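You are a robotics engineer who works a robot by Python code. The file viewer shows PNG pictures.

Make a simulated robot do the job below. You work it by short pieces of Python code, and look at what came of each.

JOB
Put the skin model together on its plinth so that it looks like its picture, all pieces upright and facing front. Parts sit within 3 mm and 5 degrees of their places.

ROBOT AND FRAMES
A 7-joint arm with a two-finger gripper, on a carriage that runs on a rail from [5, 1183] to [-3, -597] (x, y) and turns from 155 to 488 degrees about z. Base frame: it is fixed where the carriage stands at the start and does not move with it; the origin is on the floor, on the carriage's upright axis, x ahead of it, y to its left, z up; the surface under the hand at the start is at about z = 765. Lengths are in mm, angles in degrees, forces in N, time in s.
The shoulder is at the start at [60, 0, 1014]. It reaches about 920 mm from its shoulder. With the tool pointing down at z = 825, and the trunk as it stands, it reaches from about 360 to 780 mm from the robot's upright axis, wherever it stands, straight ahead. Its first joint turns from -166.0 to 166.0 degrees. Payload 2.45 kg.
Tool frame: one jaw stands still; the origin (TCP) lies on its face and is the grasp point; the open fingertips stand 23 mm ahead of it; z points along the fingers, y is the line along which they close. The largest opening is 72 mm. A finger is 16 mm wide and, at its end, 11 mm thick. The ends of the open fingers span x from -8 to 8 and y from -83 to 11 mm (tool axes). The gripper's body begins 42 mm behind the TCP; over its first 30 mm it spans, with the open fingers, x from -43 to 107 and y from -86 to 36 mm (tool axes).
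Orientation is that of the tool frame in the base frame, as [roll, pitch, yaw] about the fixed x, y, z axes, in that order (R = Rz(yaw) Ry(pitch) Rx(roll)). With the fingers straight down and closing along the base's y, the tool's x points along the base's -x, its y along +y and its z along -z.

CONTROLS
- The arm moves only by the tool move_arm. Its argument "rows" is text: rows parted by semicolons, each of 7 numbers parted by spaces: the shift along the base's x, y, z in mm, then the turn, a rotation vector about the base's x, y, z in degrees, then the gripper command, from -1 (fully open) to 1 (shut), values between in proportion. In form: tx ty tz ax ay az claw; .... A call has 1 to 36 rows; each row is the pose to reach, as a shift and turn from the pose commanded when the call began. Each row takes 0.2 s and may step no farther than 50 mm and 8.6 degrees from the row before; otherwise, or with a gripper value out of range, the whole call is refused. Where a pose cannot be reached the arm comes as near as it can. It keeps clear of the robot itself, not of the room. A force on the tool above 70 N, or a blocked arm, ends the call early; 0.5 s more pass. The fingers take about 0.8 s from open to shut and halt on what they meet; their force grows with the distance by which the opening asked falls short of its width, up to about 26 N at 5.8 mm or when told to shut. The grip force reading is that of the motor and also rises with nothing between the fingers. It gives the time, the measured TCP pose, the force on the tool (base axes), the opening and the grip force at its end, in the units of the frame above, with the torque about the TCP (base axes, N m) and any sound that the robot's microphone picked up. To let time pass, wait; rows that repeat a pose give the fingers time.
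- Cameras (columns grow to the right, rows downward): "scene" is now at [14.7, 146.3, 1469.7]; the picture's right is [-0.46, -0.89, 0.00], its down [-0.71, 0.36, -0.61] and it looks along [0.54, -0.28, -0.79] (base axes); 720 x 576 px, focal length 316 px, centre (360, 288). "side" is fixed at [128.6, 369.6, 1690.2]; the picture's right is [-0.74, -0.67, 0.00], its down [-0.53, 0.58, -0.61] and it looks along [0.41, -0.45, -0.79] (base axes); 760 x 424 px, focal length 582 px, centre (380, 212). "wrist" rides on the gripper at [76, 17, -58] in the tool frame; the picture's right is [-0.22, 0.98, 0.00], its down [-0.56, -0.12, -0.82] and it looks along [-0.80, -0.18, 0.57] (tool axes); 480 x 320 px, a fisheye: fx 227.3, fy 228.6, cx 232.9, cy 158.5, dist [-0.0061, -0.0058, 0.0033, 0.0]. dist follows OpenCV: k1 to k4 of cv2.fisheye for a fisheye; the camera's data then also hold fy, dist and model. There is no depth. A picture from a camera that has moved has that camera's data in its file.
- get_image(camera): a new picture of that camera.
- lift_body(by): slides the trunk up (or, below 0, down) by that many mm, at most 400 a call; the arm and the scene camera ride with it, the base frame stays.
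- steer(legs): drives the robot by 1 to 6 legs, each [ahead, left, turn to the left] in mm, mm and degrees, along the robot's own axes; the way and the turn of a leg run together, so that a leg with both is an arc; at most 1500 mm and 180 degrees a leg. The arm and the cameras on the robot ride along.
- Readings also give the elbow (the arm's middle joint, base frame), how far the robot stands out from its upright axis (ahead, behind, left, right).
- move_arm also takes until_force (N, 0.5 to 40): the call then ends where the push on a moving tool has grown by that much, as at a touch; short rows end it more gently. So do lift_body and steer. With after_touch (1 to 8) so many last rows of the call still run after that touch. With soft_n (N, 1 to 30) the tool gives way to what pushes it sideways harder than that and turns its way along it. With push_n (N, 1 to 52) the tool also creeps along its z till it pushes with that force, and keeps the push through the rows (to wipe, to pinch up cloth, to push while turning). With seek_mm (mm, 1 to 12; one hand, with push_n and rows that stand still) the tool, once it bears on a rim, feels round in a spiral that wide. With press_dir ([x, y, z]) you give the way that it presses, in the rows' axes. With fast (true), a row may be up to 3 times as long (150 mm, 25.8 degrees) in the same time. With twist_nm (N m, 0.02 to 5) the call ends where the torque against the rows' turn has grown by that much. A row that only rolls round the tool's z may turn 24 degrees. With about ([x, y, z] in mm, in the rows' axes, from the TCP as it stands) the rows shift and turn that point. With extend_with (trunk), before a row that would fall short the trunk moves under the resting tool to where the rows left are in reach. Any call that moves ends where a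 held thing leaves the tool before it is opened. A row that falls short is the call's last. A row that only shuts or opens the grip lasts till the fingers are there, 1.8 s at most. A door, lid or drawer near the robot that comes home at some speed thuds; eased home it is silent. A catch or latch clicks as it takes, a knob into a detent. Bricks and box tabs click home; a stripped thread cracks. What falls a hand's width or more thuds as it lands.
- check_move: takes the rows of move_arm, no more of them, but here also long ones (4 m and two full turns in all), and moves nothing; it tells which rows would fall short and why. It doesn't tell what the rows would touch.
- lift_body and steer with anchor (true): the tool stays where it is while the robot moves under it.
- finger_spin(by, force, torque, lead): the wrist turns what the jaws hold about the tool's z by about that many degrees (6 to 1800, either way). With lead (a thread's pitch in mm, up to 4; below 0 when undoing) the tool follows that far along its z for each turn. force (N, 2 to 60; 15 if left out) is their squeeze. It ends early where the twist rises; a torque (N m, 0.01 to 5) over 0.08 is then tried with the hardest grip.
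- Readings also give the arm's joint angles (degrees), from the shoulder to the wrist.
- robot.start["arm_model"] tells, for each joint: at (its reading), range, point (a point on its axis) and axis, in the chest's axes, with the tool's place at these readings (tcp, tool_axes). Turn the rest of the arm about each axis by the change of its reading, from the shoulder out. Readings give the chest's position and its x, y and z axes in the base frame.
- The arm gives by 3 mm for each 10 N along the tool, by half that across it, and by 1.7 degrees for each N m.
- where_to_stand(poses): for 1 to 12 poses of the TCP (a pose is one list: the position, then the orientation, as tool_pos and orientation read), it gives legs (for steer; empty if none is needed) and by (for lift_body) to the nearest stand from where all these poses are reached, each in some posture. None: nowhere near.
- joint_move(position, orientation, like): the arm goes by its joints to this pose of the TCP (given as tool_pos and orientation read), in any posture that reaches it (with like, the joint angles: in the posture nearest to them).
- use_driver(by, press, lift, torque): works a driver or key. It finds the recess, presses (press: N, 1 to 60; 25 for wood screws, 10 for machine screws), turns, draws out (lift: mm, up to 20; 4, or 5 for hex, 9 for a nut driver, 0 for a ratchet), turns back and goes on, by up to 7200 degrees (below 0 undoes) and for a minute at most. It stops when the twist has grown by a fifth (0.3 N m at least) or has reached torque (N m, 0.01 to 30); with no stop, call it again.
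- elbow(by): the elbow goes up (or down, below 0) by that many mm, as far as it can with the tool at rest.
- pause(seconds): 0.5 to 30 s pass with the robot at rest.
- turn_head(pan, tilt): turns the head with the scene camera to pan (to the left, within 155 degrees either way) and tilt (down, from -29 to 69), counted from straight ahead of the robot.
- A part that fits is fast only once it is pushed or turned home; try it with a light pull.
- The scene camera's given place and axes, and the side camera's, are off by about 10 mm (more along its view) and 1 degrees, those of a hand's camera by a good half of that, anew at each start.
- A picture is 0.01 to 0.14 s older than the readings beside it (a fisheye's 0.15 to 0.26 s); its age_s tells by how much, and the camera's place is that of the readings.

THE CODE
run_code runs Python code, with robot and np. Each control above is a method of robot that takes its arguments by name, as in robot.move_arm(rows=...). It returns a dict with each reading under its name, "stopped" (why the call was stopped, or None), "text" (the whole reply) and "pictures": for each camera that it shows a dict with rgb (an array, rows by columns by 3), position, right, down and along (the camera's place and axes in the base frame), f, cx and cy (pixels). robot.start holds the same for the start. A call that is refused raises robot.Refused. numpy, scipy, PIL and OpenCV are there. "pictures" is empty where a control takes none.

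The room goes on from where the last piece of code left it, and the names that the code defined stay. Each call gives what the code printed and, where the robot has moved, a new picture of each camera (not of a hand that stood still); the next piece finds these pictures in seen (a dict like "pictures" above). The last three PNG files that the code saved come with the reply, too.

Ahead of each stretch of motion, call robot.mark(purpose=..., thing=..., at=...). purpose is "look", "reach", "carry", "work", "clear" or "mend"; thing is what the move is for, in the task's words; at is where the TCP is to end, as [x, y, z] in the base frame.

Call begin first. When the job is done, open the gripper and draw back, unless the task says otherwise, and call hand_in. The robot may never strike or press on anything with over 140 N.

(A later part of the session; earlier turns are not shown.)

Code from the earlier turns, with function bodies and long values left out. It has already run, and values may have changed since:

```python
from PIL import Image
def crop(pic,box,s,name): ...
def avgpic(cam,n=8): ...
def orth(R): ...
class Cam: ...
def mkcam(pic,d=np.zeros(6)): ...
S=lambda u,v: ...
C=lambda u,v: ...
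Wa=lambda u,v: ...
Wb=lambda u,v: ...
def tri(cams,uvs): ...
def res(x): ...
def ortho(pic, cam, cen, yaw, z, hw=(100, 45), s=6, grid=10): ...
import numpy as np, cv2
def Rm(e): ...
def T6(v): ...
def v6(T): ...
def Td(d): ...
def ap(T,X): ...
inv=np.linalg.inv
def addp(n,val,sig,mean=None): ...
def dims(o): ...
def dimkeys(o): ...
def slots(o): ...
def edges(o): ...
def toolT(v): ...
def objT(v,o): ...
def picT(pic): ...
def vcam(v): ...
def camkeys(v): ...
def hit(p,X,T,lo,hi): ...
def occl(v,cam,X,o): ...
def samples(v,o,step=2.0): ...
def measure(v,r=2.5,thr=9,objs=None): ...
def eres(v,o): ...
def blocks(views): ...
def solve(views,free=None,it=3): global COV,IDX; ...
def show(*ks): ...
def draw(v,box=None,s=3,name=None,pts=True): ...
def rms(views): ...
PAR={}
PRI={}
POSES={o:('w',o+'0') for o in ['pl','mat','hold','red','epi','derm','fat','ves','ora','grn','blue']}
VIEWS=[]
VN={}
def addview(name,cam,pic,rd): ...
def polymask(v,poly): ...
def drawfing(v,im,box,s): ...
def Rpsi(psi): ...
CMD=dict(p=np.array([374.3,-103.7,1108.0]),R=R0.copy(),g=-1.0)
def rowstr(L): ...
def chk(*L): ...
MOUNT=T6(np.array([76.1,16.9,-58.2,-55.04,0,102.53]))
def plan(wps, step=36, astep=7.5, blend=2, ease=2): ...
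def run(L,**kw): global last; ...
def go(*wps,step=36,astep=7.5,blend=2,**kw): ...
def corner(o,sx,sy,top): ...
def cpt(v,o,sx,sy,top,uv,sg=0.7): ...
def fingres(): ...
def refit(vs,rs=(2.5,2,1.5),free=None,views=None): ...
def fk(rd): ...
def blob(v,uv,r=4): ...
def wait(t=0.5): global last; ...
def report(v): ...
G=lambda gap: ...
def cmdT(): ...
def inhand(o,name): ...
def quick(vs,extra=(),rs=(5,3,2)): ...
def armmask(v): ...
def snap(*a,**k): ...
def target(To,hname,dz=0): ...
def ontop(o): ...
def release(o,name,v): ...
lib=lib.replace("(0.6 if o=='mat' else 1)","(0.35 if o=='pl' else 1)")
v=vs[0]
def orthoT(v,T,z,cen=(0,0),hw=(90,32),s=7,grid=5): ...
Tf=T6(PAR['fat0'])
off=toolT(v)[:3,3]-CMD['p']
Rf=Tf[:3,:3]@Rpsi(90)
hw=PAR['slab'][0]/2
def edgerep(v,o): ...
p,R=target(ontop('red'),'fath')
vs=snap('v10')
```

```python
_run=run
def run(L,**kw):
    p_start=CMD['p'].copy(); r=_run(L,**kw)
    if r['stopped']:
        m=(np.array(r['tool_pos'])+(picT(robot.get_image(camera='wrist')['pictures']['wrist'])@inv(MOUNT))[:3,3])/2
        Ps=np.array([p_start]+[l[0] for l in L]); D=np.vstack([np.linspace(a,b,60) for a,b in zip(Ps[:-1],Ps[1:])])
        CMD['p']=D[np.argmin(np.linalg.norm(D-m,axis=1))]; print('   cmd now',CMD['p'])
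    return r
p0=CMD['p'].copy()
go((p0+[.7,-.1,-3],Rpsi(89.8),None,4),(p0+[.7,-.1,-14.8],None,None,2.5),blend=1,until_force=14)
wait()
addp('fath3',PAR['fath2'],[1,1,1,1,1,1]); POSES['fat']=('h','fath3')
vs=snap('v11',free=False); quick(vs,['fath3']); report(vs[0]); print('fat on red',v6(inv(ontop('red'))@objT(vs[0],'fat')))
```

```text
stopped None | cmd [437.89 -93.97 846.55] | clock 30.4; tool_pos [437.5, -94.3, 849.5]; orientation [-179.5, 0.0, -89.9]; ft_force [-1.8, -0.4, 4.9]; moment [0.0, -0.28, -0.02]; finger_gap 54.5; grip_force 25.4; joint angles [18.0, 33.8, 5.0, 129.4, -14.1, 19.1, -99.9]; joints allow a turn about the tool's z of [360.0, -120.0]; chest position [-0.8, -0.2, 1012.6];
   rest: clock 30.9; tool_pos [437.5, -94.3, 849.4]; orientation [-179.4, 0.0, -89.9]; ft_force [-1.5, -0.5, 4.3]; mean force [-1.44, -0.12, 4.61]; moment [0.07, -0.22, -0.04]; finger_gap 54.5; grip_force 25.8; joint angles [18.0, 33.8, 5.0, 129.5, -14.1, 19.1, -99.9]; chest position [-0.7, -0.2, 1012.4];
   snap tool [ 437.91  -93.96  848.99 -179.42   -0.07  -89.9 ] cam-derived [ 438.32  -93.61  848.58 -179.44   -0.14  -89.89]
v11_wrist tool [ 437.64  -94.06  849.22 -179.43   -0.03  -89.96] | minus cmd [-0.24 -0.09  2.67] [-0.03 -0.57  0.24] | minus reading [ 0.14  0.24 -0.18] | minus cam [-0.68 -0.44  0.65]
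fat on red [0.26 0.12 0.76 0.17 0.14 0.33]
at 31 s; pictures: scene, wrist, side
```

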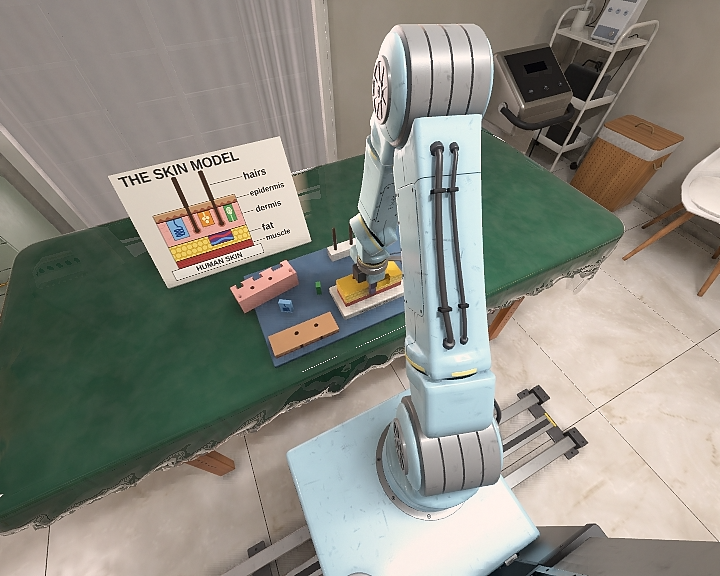

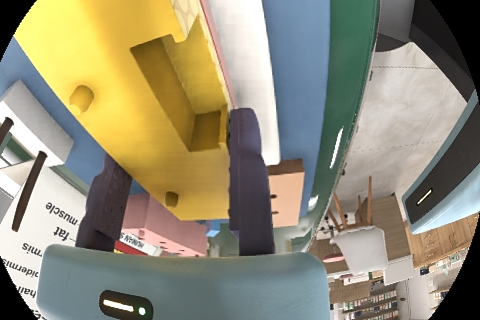

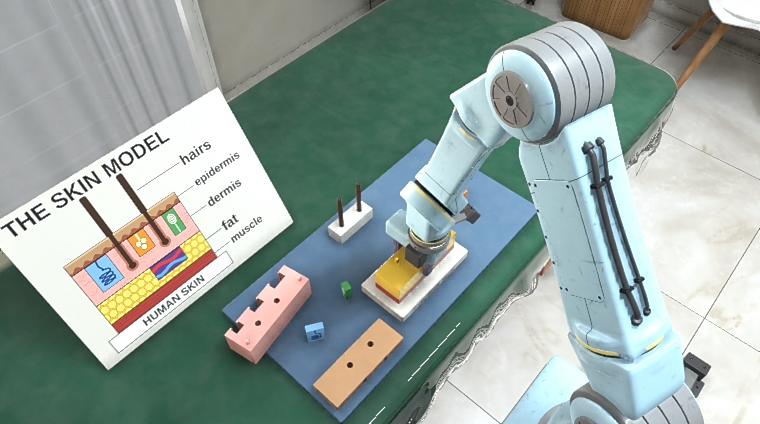

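```python
release('fat','fatF',vs[0]); PRI['fatF'][0][3:5]=0; PRI['fatF'][1][3:5]=.3
robot.mark(purpose='clear',thing='fat layer',at=[436,-94,890])
q=CMD['p']+[0,0,1.5]
run([(q,CMD['R'],G(62)),(q+[-1,0,1],CMD['R'],G(64))])
if last['finger_gap']>58:
    show('ves0','d_ves'); Tv=T6(PAR['ves0']); d=dims('ves'); Rv=Rpsi(90+PAR['ves0'][5])
    pg=ap(Tv,[-d[0]/2,0,d[2]+15]); robot.mark(purpose='reach',thing='blood vessel insert',at=list(pg))
    go((CMD['p']+[-.5,0,46],None,None,25),(pg+[-8,8,72],Rv,G(34)),(pg+[-3,0,24],Rv,G(26),22))
    wait()
    vs=snap('v12'); quick(vs,['fatF']); report(vs[0]); show('fatF','redF','ves0','d_ves','H_red','H_fat'); rms(vs)
    draw(vs[0],(60,0,330,270),4.5,'a.png'); draw(vs[1],(330,170,510,330),6,'b.png');
```

```text
stopped None | cmd [436.89 -93.97 849.05] | clock 31.7; tool_pos [436.6, -93.3, 847.4]; orientation [179.8, -0.2, -90.2]; ft_force [0.7, -0.5, -0.5]; moment [-0.03, 0.03, -0.03]; finger_gap 63.7; grip_force 0.1; joint angles [17.7, 33.8, 4.7, 129.3, -14.3, 20.0, -99.7]; joints allow a turn about the tool's z of [360.0, -120.0]; chest position [-0.5, -0.3, 1012.4];
ves0 [ 520.07 -259.42  778.07    0.     -0.     -0.09] +- [0.32 0.33 0.36 0.05 0.05 0.25]
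d_ves [11.71 47.41 21.14] +- [0.14 0.15 0.1 ]
stopped None | cmd [ 511.21 -259.41  838.2 ] | clock 34.2; tool_pos [510.2, -260.7, 836.7]; orientation [179.9, 0.1, -90.1]; ft_force [-0.2, -0.1, -0.3]; moment [0.0, -0.04, -0.03]; finger_gap 26.4; grip_force 0.0; joint angles [34.5, 45.4, 6.5, 102.5, -18.3, 38.0, -122.3]; joints allow a turn about the tool's z of [360.0, -80.0]; chest position [-0.4, -0.2, 1013.1];
   rest: clock 34.7; tool_pos [510.2, -260.5, 837.1]; orientation [-180.0, 0.0, -90.1]; ft_force [0.4, -0.1, -0.3]; mean force [-0.07, -0.3, -0.36]; moment [0.03, -0.02, -0.01]; finger_gap 26.4; grip_force 0.0; joint angles [34.5, 45.3, 6.5, 102.6, -18.3, 37.9, -122.3]; chest position [-0.5, -0.2, 1013.1];
   snap tool [ 510.77 -259.91  838.17  179.96   -0.03  -90.15] cam-derived [ 510.89 -259.82  839.2   179.92   -0.06  -90.2 ]
v12_wrist tool [ 511.06 -259.69  838.19  179.99   -0.03  -90.18] | minus cmd [-0.16 -0.28 -0.02] [-0.03  0.01 -0.08] | minus reading [0.86 0.81 1.09] | minus cam [ 0.17  0.14 -1.01]
fatF [ 465.73 -103.85  816.06    0.07   -0.06    0.35] +- [0.32 0.39 0.4  0.12 0.2  0.15]
redF [ 465.51 -104.14  800.24    0.05    0.22    0.18] +- [0.28 0.31 0.36 0.07 0.14 0.1 ]
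ves0 [ 519.95 -259.4   778.17    0.01   -0.01   -0.26] +- [0.31 0.32 0.36 0.05 0.05 0.17]
d_ves [11.69 47.42 21.09] +- [0.08 0.12 0.09]
H_red [15.31] +- [0.08]
H_fat [31.57] +- [0.11]
v12_wrist wrist {'pl': (34, 0.58), 'hold': (18, 0.1), 'red': (75, 0.2), 'derm': (12, 0.23), 'fat': (122, 0.2), 'ves': (113, 0.34), 'ora': (79, 0.14)}
v12_side side {'pl': (122, 0.18), 'hold': (74, 0.08), 'red': (68, 0.22), 'epi': (133, 0.06), 'derm': (217, 0.08), 'fat': (169, 0.14), 'ves': (21, 0.14), 'ora': (1, 0.1), 'grn': (20, 0.22), 'blue': (26, 0.11)}
v12_scene scene {'pl': (91, 0.29), 'hold': (45, 0.05), 'red': (37, 0.08), 'epi': (106, 0.07), 'derm': (120, 0.08), 'fat': (108, 0.07), 'ves': (12, 0.11), 'grn': (12, 0.15), 'blue': (21, 0.12)}
at 35 s; pictures: scene, wrist, side, a.png, b.png
```

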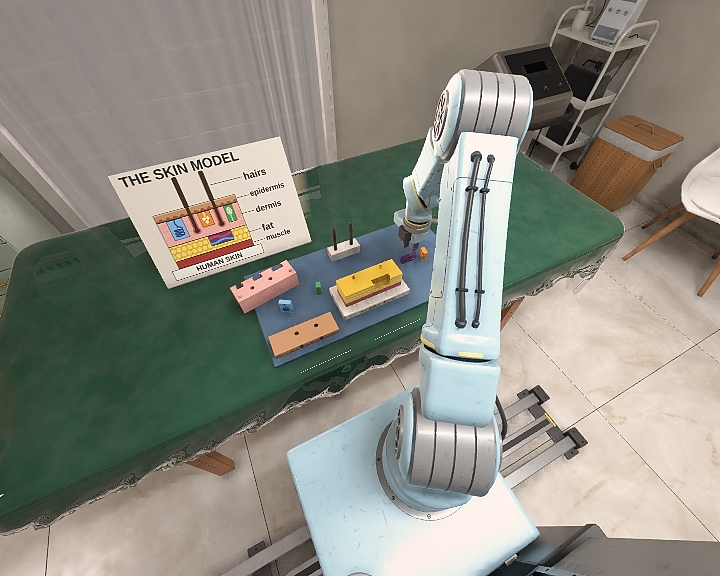

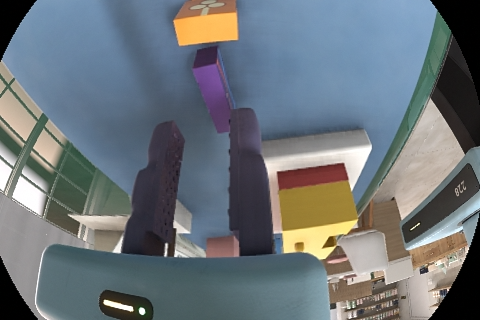

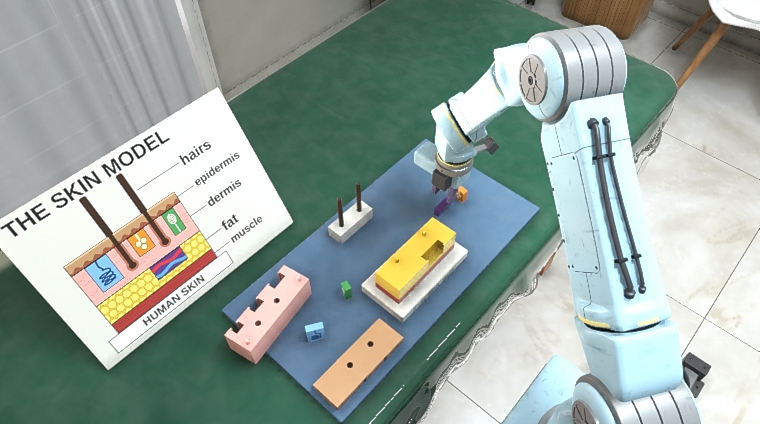

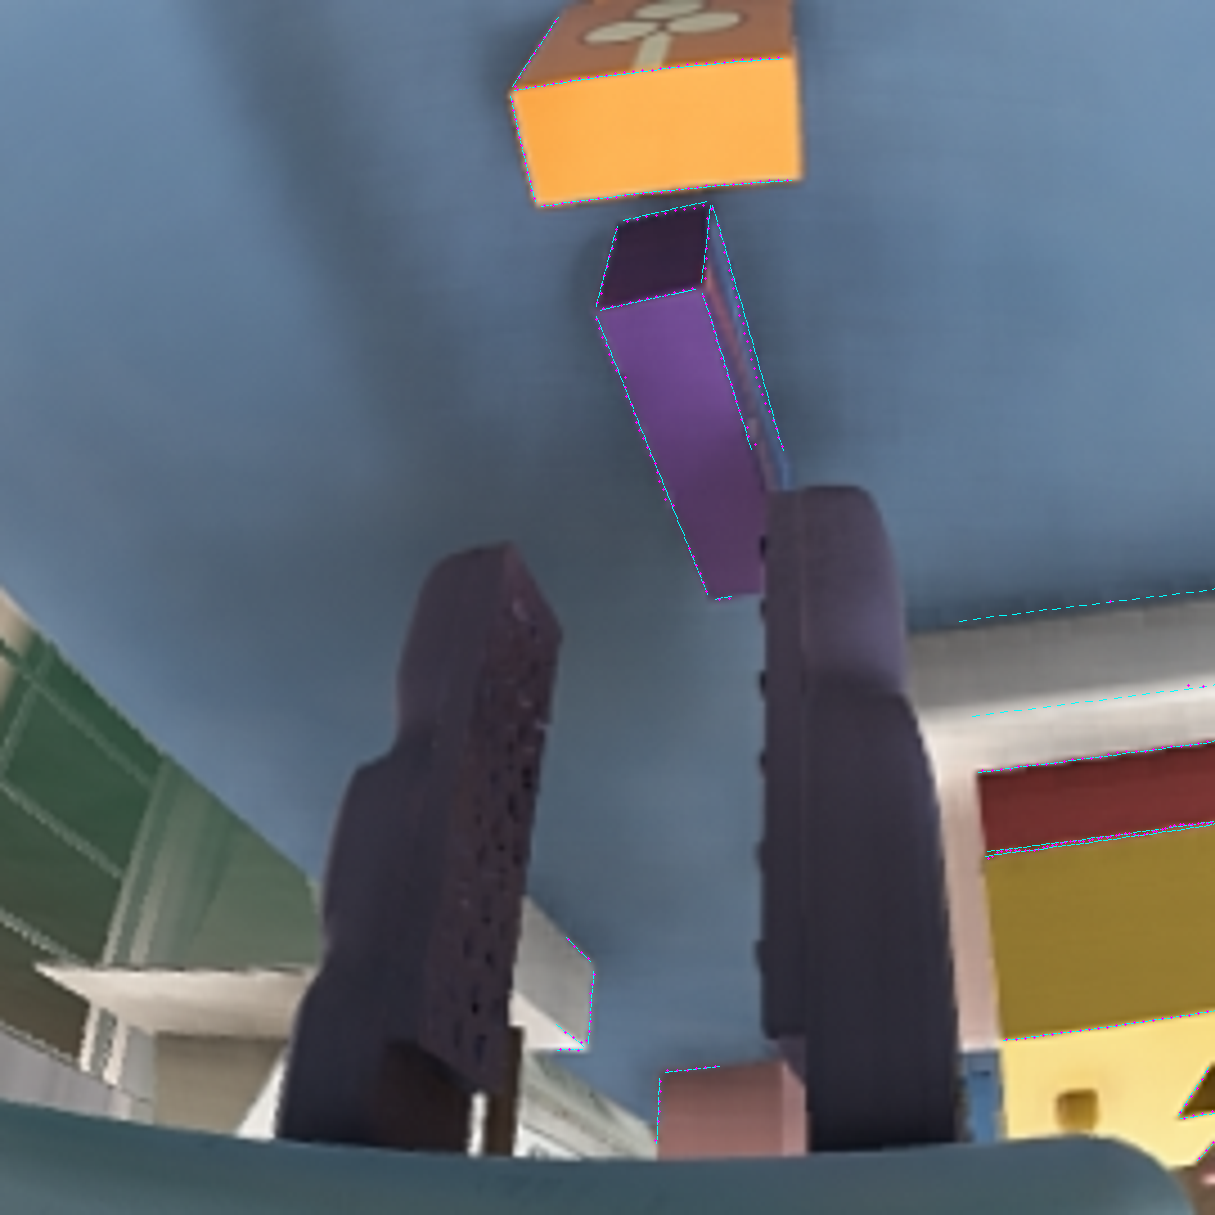

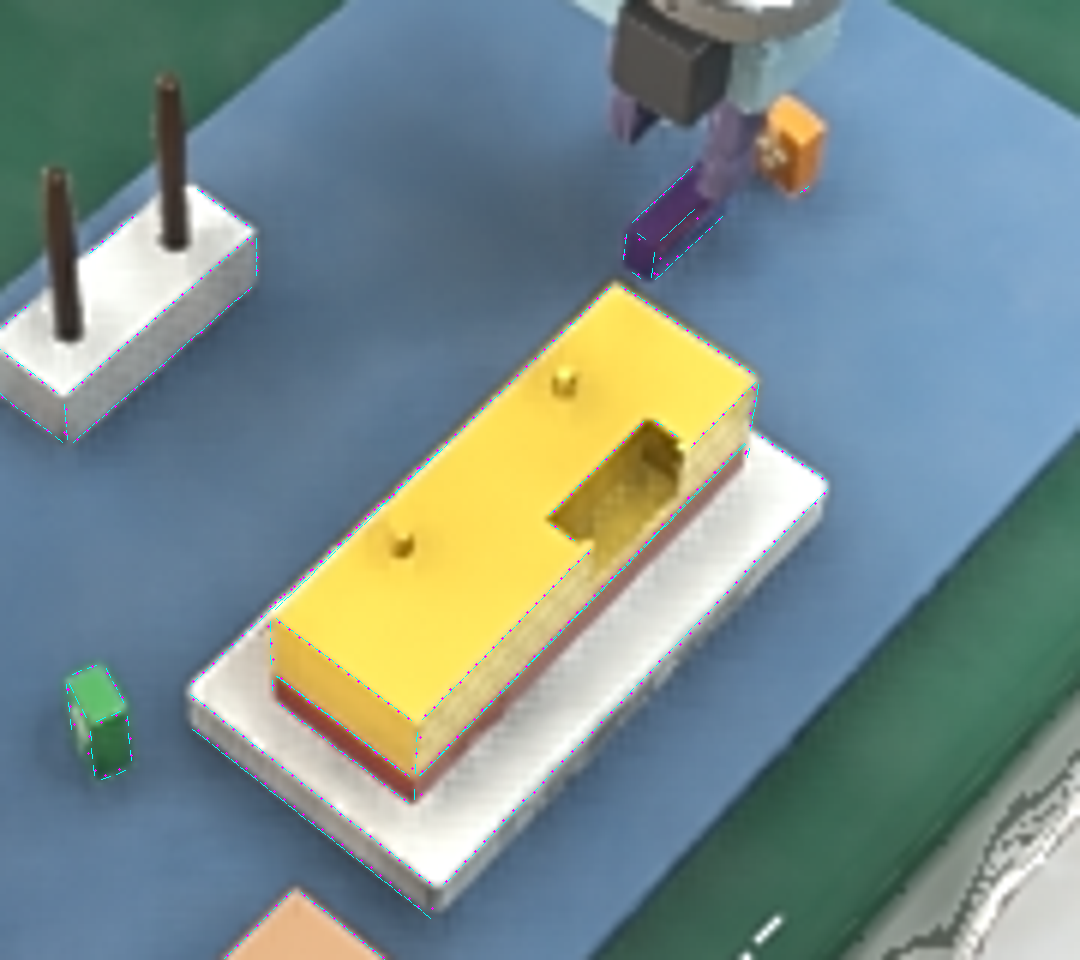

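```python
def face(v,o,side=-1,s=10,m=3):
    W,L,H=dims(o); T=objT(v,o)
    u=(np.arange(int((L+2*m)*s))+.5)/s-L/2-m; w=H+m-(np.arange(int((H+2*m)*s))+.5)/s; U,V=np.meshgrid(u,w)
    uv=(vcam(v).proj(ap(T,np.c_[np.full(U.size,side*W/2),side*U.ravel(),V.ravel()]))-.5).astype(np.float32)
    return cv2.remap(v['pic']['rgb'],uv[:,0].reshape(U.shape),uv[:,1].reshape(U.shape),cv2.INTER_CUBIC)
Image.fromarray(np.hstack([face(VN['v1_wrist'],'ves',-1),face(VN['v8_wrist'],'ves',1)])).save('a.png')
def pinch(o,v,depth=8):
    n=POSES[o][1]; To=T6(PAR[n]); d=dims(o); R=Rpsi(90+PAR[n][5]); off=toolT(v)[:3,3]-CMD['p']
    f=lambda c,dz:ap(To,[-d[0]/2-c,0,d[2]+23-depth+dz])-off
    go((f(2,8),R,G(19),10),(f(1.2,0),R,None,6),blend=1,until_force=5)
    if last['stopped']: return False
    q=f(0.1,0); run([(q,R,G(15)),(q,R,G(11)),(q,R,1),(q,R,1)]); return True
if pinch('ves',vs[0]):
    inhand('ves','vesh'); vs=snap('v13',('wrist',)); quick(vs,['vesh']); show('vesh','d_ves'); report(vs[0]); edgerep(vs[0],'ves'); draw(vs[0],(120,0,330,200),6,'b.png')
```

```text
stopped None | cmd [ 513.06 -259.1   814.27] | clock 36.1; tool_pos [512.7, -259.1, 812.1]; orientation [179.9, 0.1, -90.1]; ft_force [0.7, -0.8, -0.2]; moment [-0.02, 0.03, -0.01]; finger_gap 19.8; grip_force 0.1; joint angles [34.2, 48.1, 6.2, 102.1, -18.1, 35.1, -120.9]; joints allow a turn about the tool's z of [360.0, -80.0]; chest position [-0.5, -0.2, 1013.1];
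stopped None | cmd [ 514.16 -259.11  814.27] | clock 37.2; tool_pos [513.8, -259.7, 814.6]; orientation [-180.0, 0.0, -90.1]; ft_force [-0.5, 0.8, -0.1]; mean force [0.01, -0.07, 0.47]; moment [0.0, 0.01, 0.0]; finger_gap 10.9; grip_force 24.9; joint angles [34.0, 48.2, 6.2, 101.8, -18.2, 35.4, -120.8]; joints allow a turn about the tool's z of [360.0, -80.0]; chest position [-0.5, -0.2, 1013.1];
   snap tool [ 514.04 -258.6   814.2   179.91    0.03  -90.15] cam-derived [ 514.17 -257.    813.72  179.82    0.05  -90.19]
vesh [  -0.33   -6.55   36.11 -179.2     0.18  -88.89] +- [0.53 0.29 0.51 0.36 0.26 0.37]
d_ves [11.73 47.38 21.04] +- [0.07 0.12 0.09]
v13_wrist tool [ 514.88 -258.97  813.9   179.98    0.04  -90.08] | minus cmd [ 0.72  0.13 -0.36] [0.04 0.02 0.17] | minus reading [ 1.08  0.73 -0.7 ] | minus cam [ 0.71 -1.97  0.18]
   v13_wrist ves 0 [  5.87 -23.69  21.04] [ 5.87 23.69 21.04] 12 mean -0.15 sd 0.16
   v13_wrist ves 1 [ -5.87 -23.69  21.04] [  5.87 -23.69  21.04] 13 mean -0.13 sd 0.31
   v13_wrist ves 2 [-5.87 23.69 21.04] [ 5.87 23.69 21.04] 1 mean -0.07 sd 0.00
   v13_wrist ves 6 [ -5.87 -23.69   0.  ] [-5.87 23.69  0.  ] 16 mean -0.07 sd 0.12
   v13_wrist ves 7 [ -5.87 -23.69   0.  ] [ -5.87 -23.69  21.04] 9 mean 0.04 sd 0.29
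   v13_wrist ves 9 [  5.87 -23.69   0.  ] [  5.87 -23.69  21.04] 13 mean 0.17 sd 0.22
   v13_wrist ves 11 [-5.87 23.69 21.04] [ -5.87 -23.69  21.04] 12 mean -0.07 sd 0.23
at 37 s; pictures: scene, wrist, side, a.png, b.png
```

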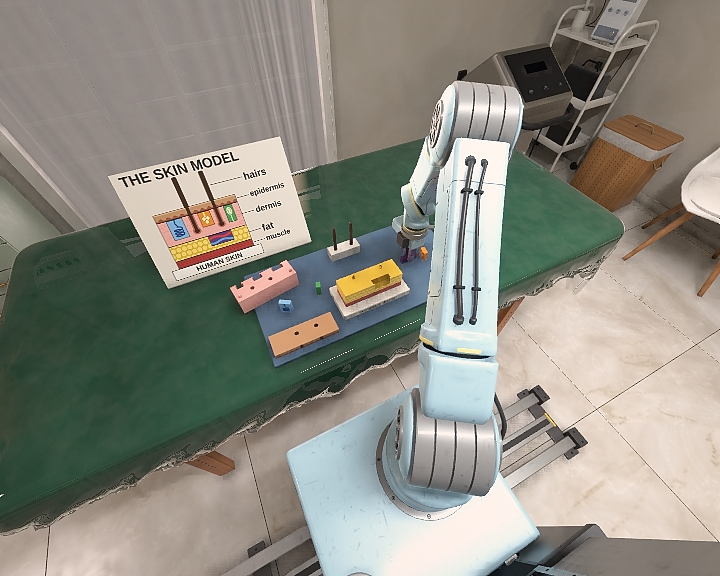

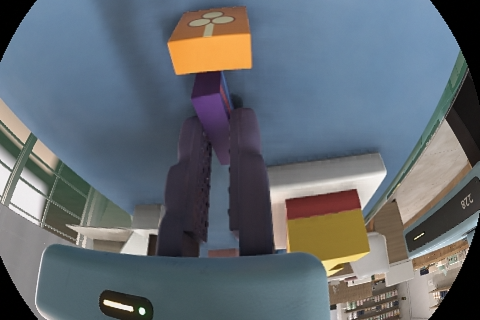

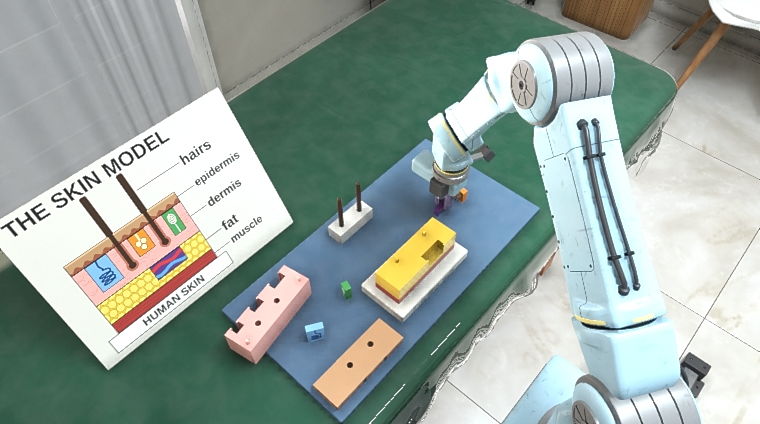

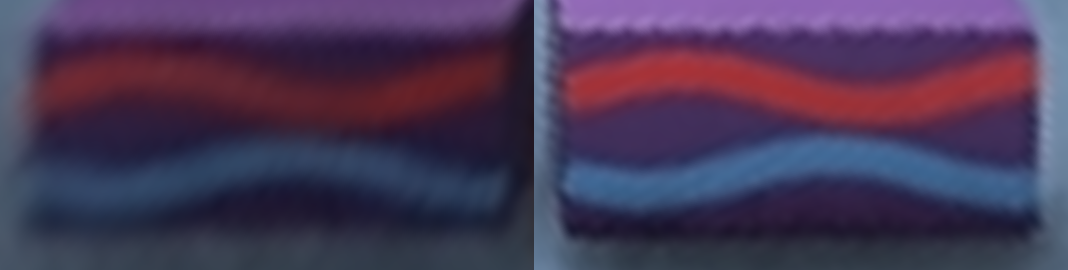

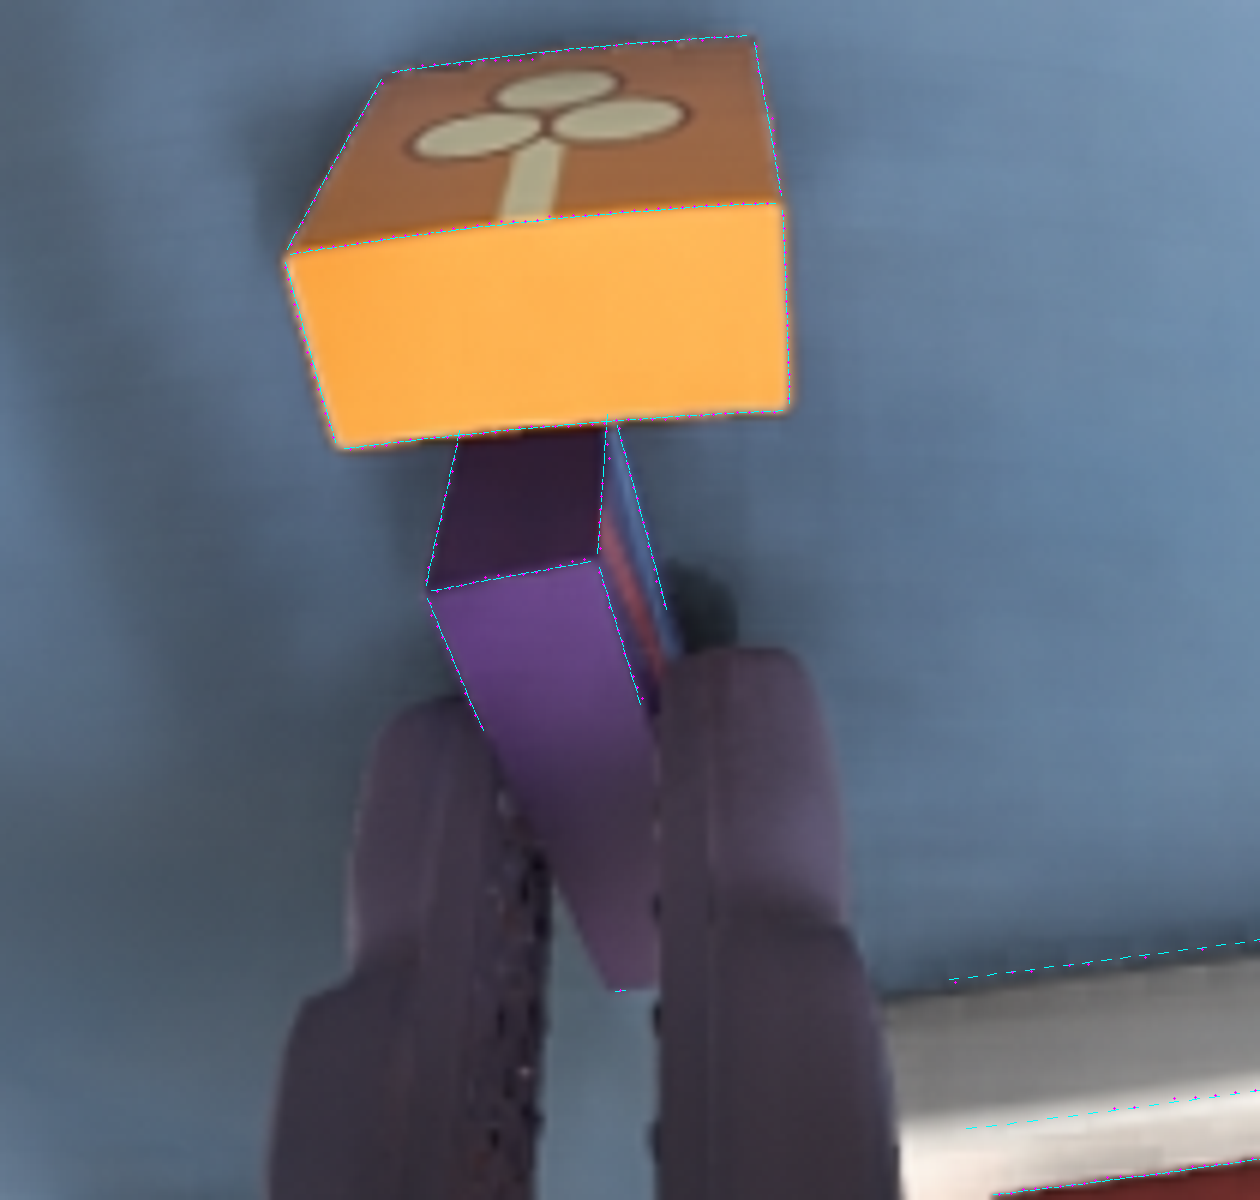

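```python
lib=lib.replace("    if v['cam']!='wrist': B+=","    if v['cam']=='wrist': B=[((-9,-1,-45),(9,17,24)),((-9,-gp-17,-45),(9,-gp-.3,24))]\n    if v['cam']!='wrist': B+=")
lib=lib.replace("        if -0.01<min(c1,c2)<0.06: continue\n","        if -0.01<min(c1,c2)<0.06: continue\n        if o in('ves','ora','grn','blue') and 0<min(c1,c2)<0.25 and abs((n1 if c1<c2 else n2)[0])>.5 and o=='ves': continue\n"); exec(lib)
def slotT(o):
    host='fat' if o=='ves' else 'derm'; W,L,H=dims(host); dp,lt,_=PAR['slot']; v=PAR[POSES[host][1]]
    return T6(np.r_[ap(T6(v),[-W/2+(dp+lt)/2,PAR['s_'+o][0],H]),0,0,v[5]])
def square(n): PRI[n][0][3:]=[180*np.sign(PAR[n][3]),0,-90]; PRI[n][1][3:]=[.4,.3,.3]; PRI[n][0][1]=-5.8; PRI[n][1][1]=.4
square('vesh'); refit(VIEWS,(1.5,)); show('vesh','d_ves','c_wrist','i_wrist','fing'); edgerep(vs[0],'ves')
p,R=target(slotT('ves'),'vesh'); print(p,v6(np.c_[R,p])); R=Rpsi(90+PAR['fatF'][5])
robot.mark(purpose='carry',thing='blood vessel insert',at=list(p+[0,0,-12]))
go((CMD['p']+[0,0,45],None,None,28),([485,-222,p[2]+22],),(p+[0,-6,20],R),(p+[0,0,3.5],None,None,10))
wait()
vs=snap('v14'); quick(vs,[],(3,2)); show('vesh','fatF','slot','s_ves'); report(vs[0]); rms(vs); edgerep(vs[0],'ves'); edgerep(vs[0],'fat')
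print('in slot',v6(inv(slotT('ves'))@objT(vs[0],'ves')))
draw(vs[0],(100,0,310,200),6,'a.png');
```

```text
vesh [  -0.23   -6.1    36.17 -179.47   -0.05  -89.82] +- [0.5  0.24 0.5  0.27 0.25 0.25]
d_ves [11.57 47.43 21.11] +- [0.09 0.11 0.09]
c_wrist [-0.25 -3.39  2.39  0.1   0.34 -0.05] +- [0.25 0.3  0.38 0.08 0.12 0.05]
i_wrist [0.01 0.48 1.  ] +- [0.08 0.42 0.32]
fing [ 7.48  0.15 22.72 72.62] +- [0.24 0.24 0.38 0.44]
   v13_wrist ves 0 [  5.79 -23.71  21.11] [ 5.79 23.71 21.11] 14 mean -0.13 sd 0.22
   v13_wrist ves 1 [ -5.79 -23.71  21.11] [  5.79 -23.71  21.11] 13 mean -0.19 sd 0.27
   v13_wrist ves 2 [-5.79 23.71 21.11] [ 5.79 23.71 21.11] 3 mean 0.07 sd 0.18
   v13_wrist ves 6 [ -5.79 -23.71   0.  ] [-5.79 23.71  0.  ] 18 mean -0.11 sd 0.27
   v13_wrist ves 9 [  5.79 -23.71   0.  ] [  5.79 -23.71  21.11] 13 mean 0.24 sd 0.19
[ 441.74 -125.92  883.99] [ 441.74 -125.92  883.99 -179.95   -0.53  -89.45]
stopped None | cmd [ 441.74 -125.92  887.49] | clock 39.5; tool_pos [441.8, -126.1, 887.3]; orientation [-179.9, -0.1, -89.6]; ft_force [0.6, 0.1, 0.1]; moment [-0.01, -0.01, -0.03]; finger_gap 10.9; grip_force 25.4; joint angles [24.3, 29.7, 7.6, 126.2, -16.4, 28.4, -106.9]; joints allow a turn about the tool's z of [360.0, -100.0]; chest position [-0.5, -0.2, 1013.1];
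   rest: clock 40.0; tool_pos [441.7, -126.2, 887.4]; orientation [-179.9, -0.1, -89.6]; ft_force [-0.2, 0.5, -0.1]; mean force [-0.12, -0.09, -0.13]; moment [0.01, -0.03, 0.03]; finger_gap 10.9; grip_force 25.5; joint angles [24.4, 29.7, 7.6, 126.2, -16.4, 28.4, -106.9]; chest position [-0.5, -0.2, 1013.1];
   snap tool [ 442.12 -125.84  887.33 -179.94   -0.09  -89.65] cam-derived [ 442.92 -125.39  887.11 -179.97   -0.08  -89.69]
vesh [  -0.42   -6.05   36.32 -179.19   -0.19  -90.11] +- [0.35 0.22 0.41 0.18 0.22 0.18]
fatF [ 465.67 -103.84  815.91    0.13   -0.09    0.26] +- [0.25 0.3  0.36 0.06 0.12 0.1 ]
slot [16.43  3.3   3.  ] +- [0.05 0.5  0.5 ]
s_ves [-22.04  49.42  22.  ] +- [0.11 0.09 1.  ]
v14_wrist tool [ 441.94 -125.91  887.95 -179.92   -0.13  -89.67] | minus cmd [0.2  0.01 0.46] [-0.13 -0.08 -0.04] | minus reading [0.24 0.29 0.55] | minus cam [-0.98 -0.52  0.84]
v14_wrist wrist {'pl': (34, 0.21), 'hold': (138, 0.06), 'red': (30, 0.47), 'epi': (58, 0.17), 'derm': (52, 0.09), 'fat': (143, 0.1), 'ves': (78, 0.18), 'blue': (27, 0.42)}
v14_side side {'pl': (122, 0.17), 'hold': (73, 0.13), 'red': (58, 0.17), 'epi': (133, 0.06), 'derm': (217, 0.09), 'fat': (111, 0.17), 'ves': (16, 0.19), 'grn': (24, 0.21), 'blue': (27, 0.14)}
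v14_scene scene {'pl': (69, 0.33), 'hold': (36, 0.08), 'red': (33, 0.08), 'epi': (106, 0.07), 'derm': (120, 0.07), 'fat': (68, 0.09), 'ves': (4, 0.33), 'grn': (12, 0.16), 'blue': (21, 0.09)}
   v14_wrist ves 0 [  5.81 -23.7   21.06] [ 5.81 23.7  21.06] 20 mean -0.06 sd 0.28
   v14_wrist ves 1 [ -5.81 -23.7   21.06] [  5.81 -23.7   21.06] 13 mean -0.36 sd 0.15
   v14_wrist ves 2 [-5.81 23.7  21.06] [ 5.81 23.7  21.06] 1 mean -0.08 sd 0.00
   v14_wrist ves 4 [ -5.81 -23.7    0.  ] [  5.81 -23.7    0.  ] 11 mean 0.09 sd 0.13
   v14_wrist ves 6 [ -5.81 -23.7    0.  ] [-5.81 23.7   0.  ] 20 mean 0.24 sd 0.28
   v14_wrist ves 9 [  5.81 -23.7    0.  ] [  5.81 -23.7   21.06] 13 mean 0.11 sd 0.13
   v14_wrist fat 0 [ 27.61 -80.07  31.75] [27.61 80.07 31.75] 27 mean 0.03 sd 0.10
   v14_wrist fat 1 [-27.61 -80.07  31.75] [ 27.61 -80.07  31.75] 23 mean 0.10 sd 0.22
   v14_wrist fat 2 [-27.61  80.07  31.75] [27.61 80.07 31.75] 6 mean -0.19 sd 0.19
   v14_wrist fat 4 [-27.61 -80.07   0.  ] [ 27.61 -80.07   0.  ] 6 mean -0.07 sd 0.44
   v14_wrist fat 6 [-27.61 -80.07   0.  ] [-27.61  80.07   0.  ] 22 mean -0.09 sd 0.28
   v14_wrist fat 9 [ 27.61 -80.07   0.  ] [ 27.61 -80.07  31.75] 15 mean 0.02 sd 0.39
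   v14_wrist fat 12 [-11.17 -46.75  31.75] [-11.17   2.67  31.75] 3 mean -0.15 sd 0.17
   v14_wrist fat 13 [-24.3  -46.75  31.75] [-11.17 -46.75  31.75] 12 mean -0.08 sd 0.12
   v14_wrist fat 15 [-27.61 -43.75  31.75] [-27.61 -80.07  31.75] 29 mean -0.08 sd 0.30
in slot [0.07 0.5  4.06 0.68 0.12 0.18]
at 40 s; pictures: scene, wrist, side, a.png
```

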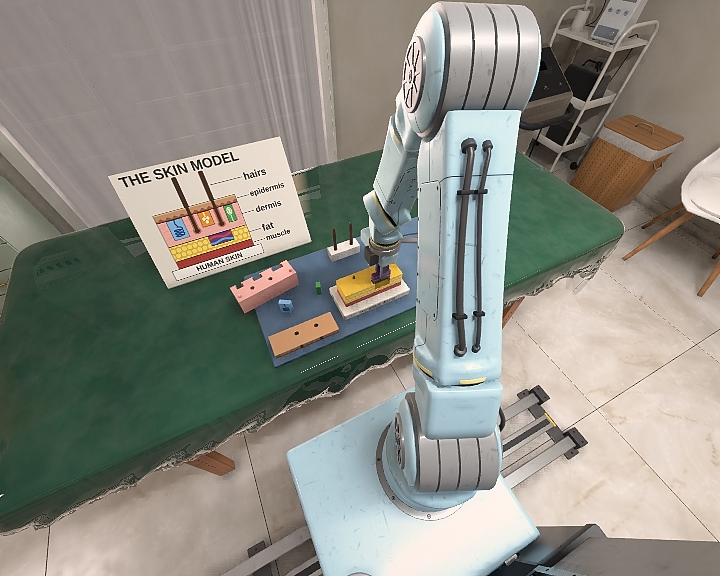

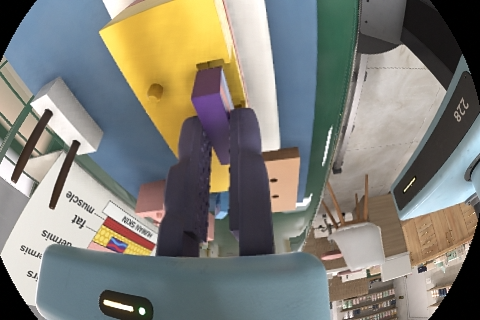

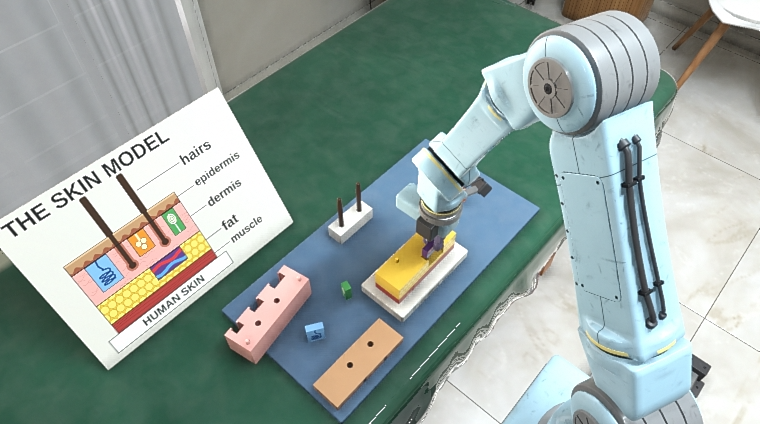

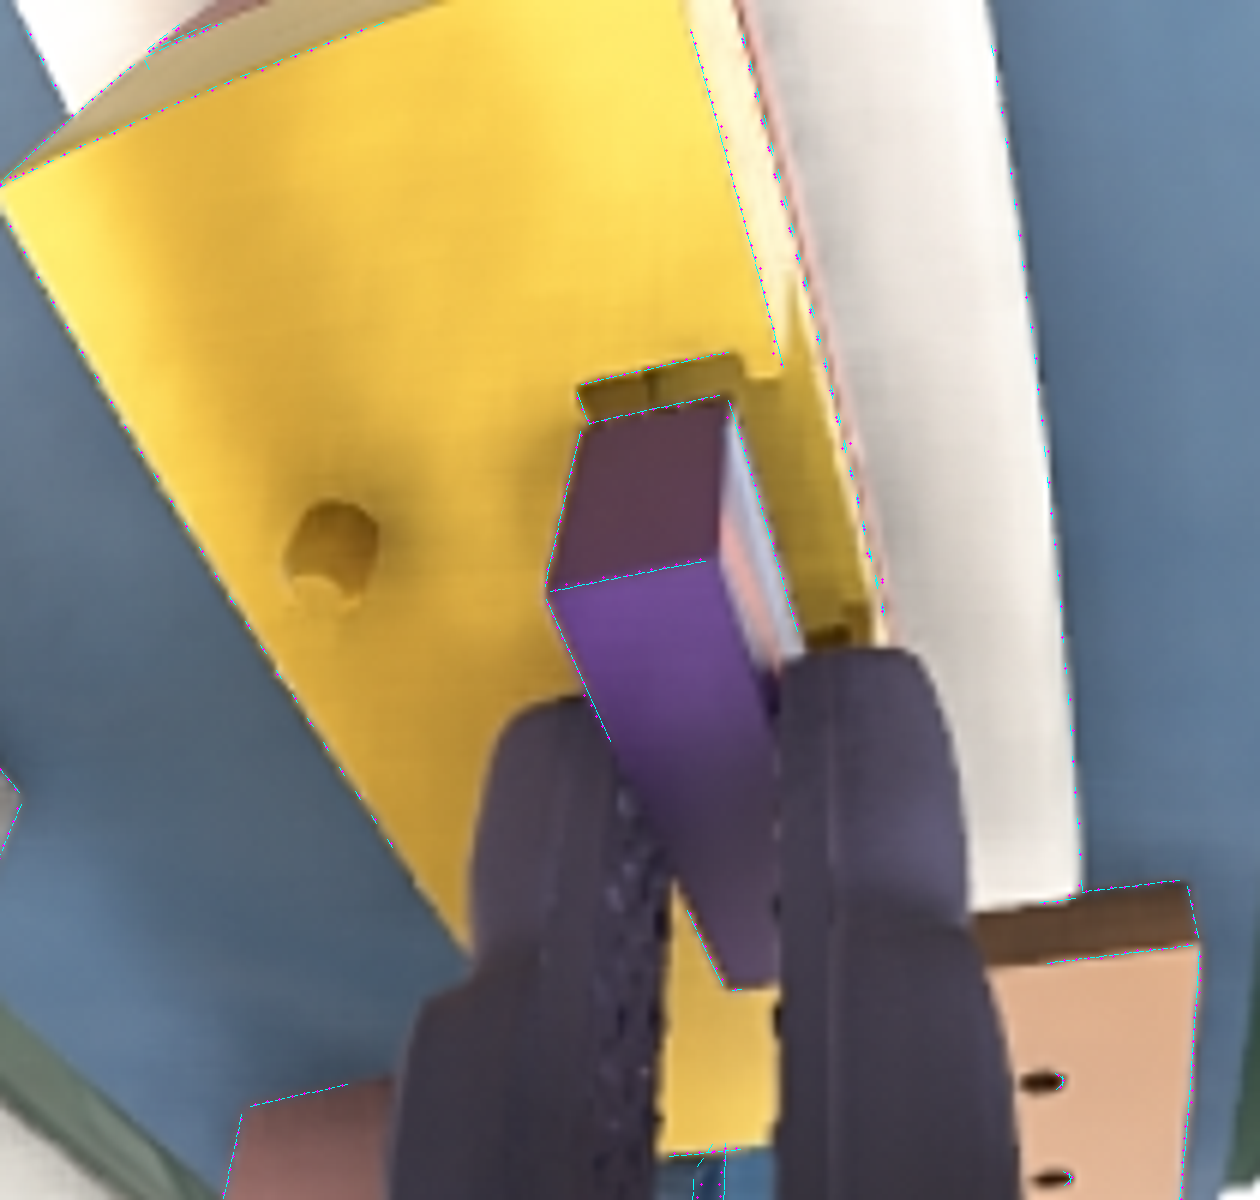

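```python
p0=CMD['p'].copy(); c=np.array([-.05,-.35,0])
go((p0+c+[0,0,-2],None,None,2),(p0+c+[0,0,-7],None,None,2),(p0+c+[0,0,-16.2],None,None,4),blend=1,until_force=5)
```

```text
stopped None | cmd [ 441.69 -126.27  871.29] | clock 41.8; tool_pos [440.5, -127.3, 869.7]; orientation [-179.9, -0.1, -89.6]; ft_force [0.5, -0.4, -0.3]; moment [-0.03, 0.0, -0.01]; finger_gap 10.9; grip_force 25.1; joint angles [22.9, 31.7, 5.8, 126.7, -14.6, 25.3, -107.1]; joints allow a turn about the tool's z of [360.0, -110.0]; chest position [-0.5, -0.2, 1012.7];
at 42 s; pictures: scene, wrist, side
```

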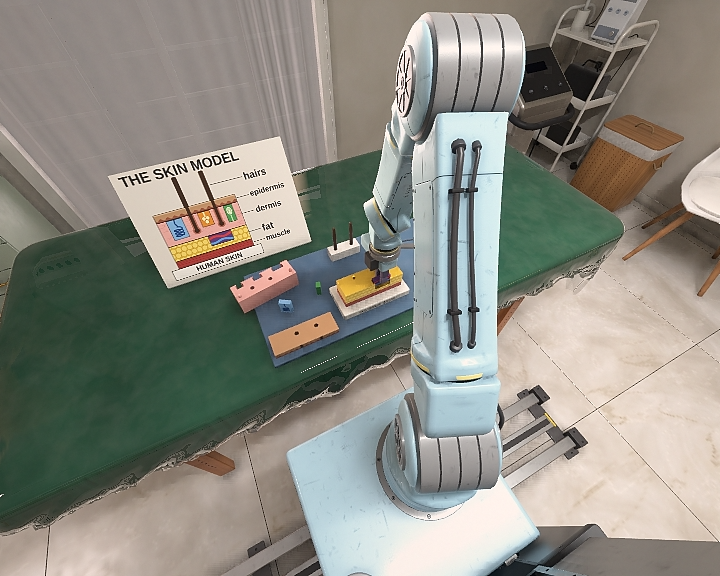

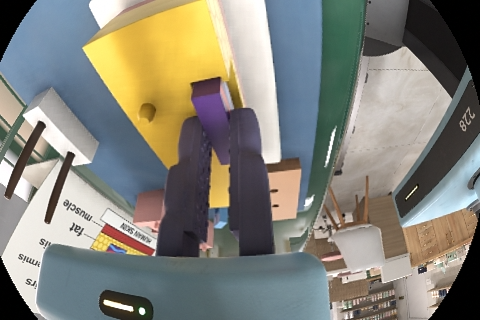

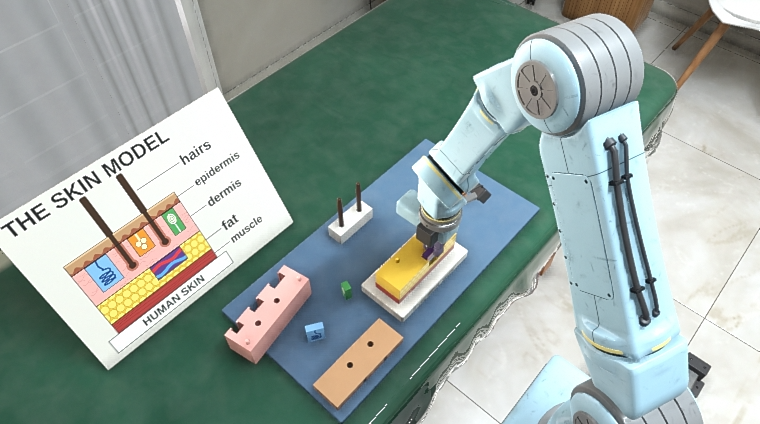

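```python
robot.mark(purpose='clear',thing='blood vessel insert',at=list(CMD['p']+[-1,0,30]))
q=CMD['p'].copy(); run([(q,CMD['R'],G(18)),(q+[-1,0,0.5],CMD['R'],G(22))])
def seatpar(o):
    T=slotT(o); v=v6(T); v[2]-=dims(o)[2]+.5; addp(o+'F',v,[2,2,5,2,2,2]); POSES[o]=('w',o+'F')
seatpar('ves')
vs=snap('v15',('wrist','side')); draw(vs[0],(100,0,310,200),5,'a.png')
for v in vs: VIEWS.remove(v)
cs=vcam(VN['v0_side']); cc=vcam(VN['v0_scene']); cw=vcam(VN['v0_wrist'])
print(cs.onz([(108,370),(293,222)],765.5), tri([cs,cc,cw],[(217.5,87.5),(280,137),Wb(350,1220)]))
show('derm0')
Td_=T6(PAR['derm0']); Rd=Rpsi(PAR['derm0'][5]-270); pg=ap(Td_,[-27.6,11,42]); print(pg)
print(chk(([441,-126,915],Rpsi(85)),([530,0,935],Rpsi(0)),(pg+[0,0,90],Rd),(pg,Rd)))
```

```text
stopped None | cmd [ 440.69 -126.27  871.79] | clock 42.9; tool_pos [439.9, -125.9, 871.3]; orientation [-179.9, -0.1, -89.6]; ft_force [0.4, 0.4, 1.6]; moment [0.0, -0.01, -0.04]; finger_gap 21.8; grip_force 0.2; joint angles [23.0, 31.5, 5.8, 126.7, -14.7, 25.5, -107.2]; joints allow a turn about the tool's z of [360.0, -110.0]; chest position [-0.5, -0.2, 1012.7];
   snap tool [ 440.72 -125.85  871.6  -179.89   -0.09  -89.63] cam-derived [ 441.56 -125.38  871.72 -179.88   -0.08  -89.65]
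[[735.38 380.55 765.5 ]
 [731.43 -40.77 765.5 ]] [ 877.26  -40.13 1030.09]
derm0 [592.09 137.02 778.03  -0.04   0.02 190.01] +- [0.36 0.39 0.35 0.04 0.05 0.07]
[621.17 130.95 820.03]
every row is in reach
at 43 s; pictures: scene, wrist, side, a.png
```

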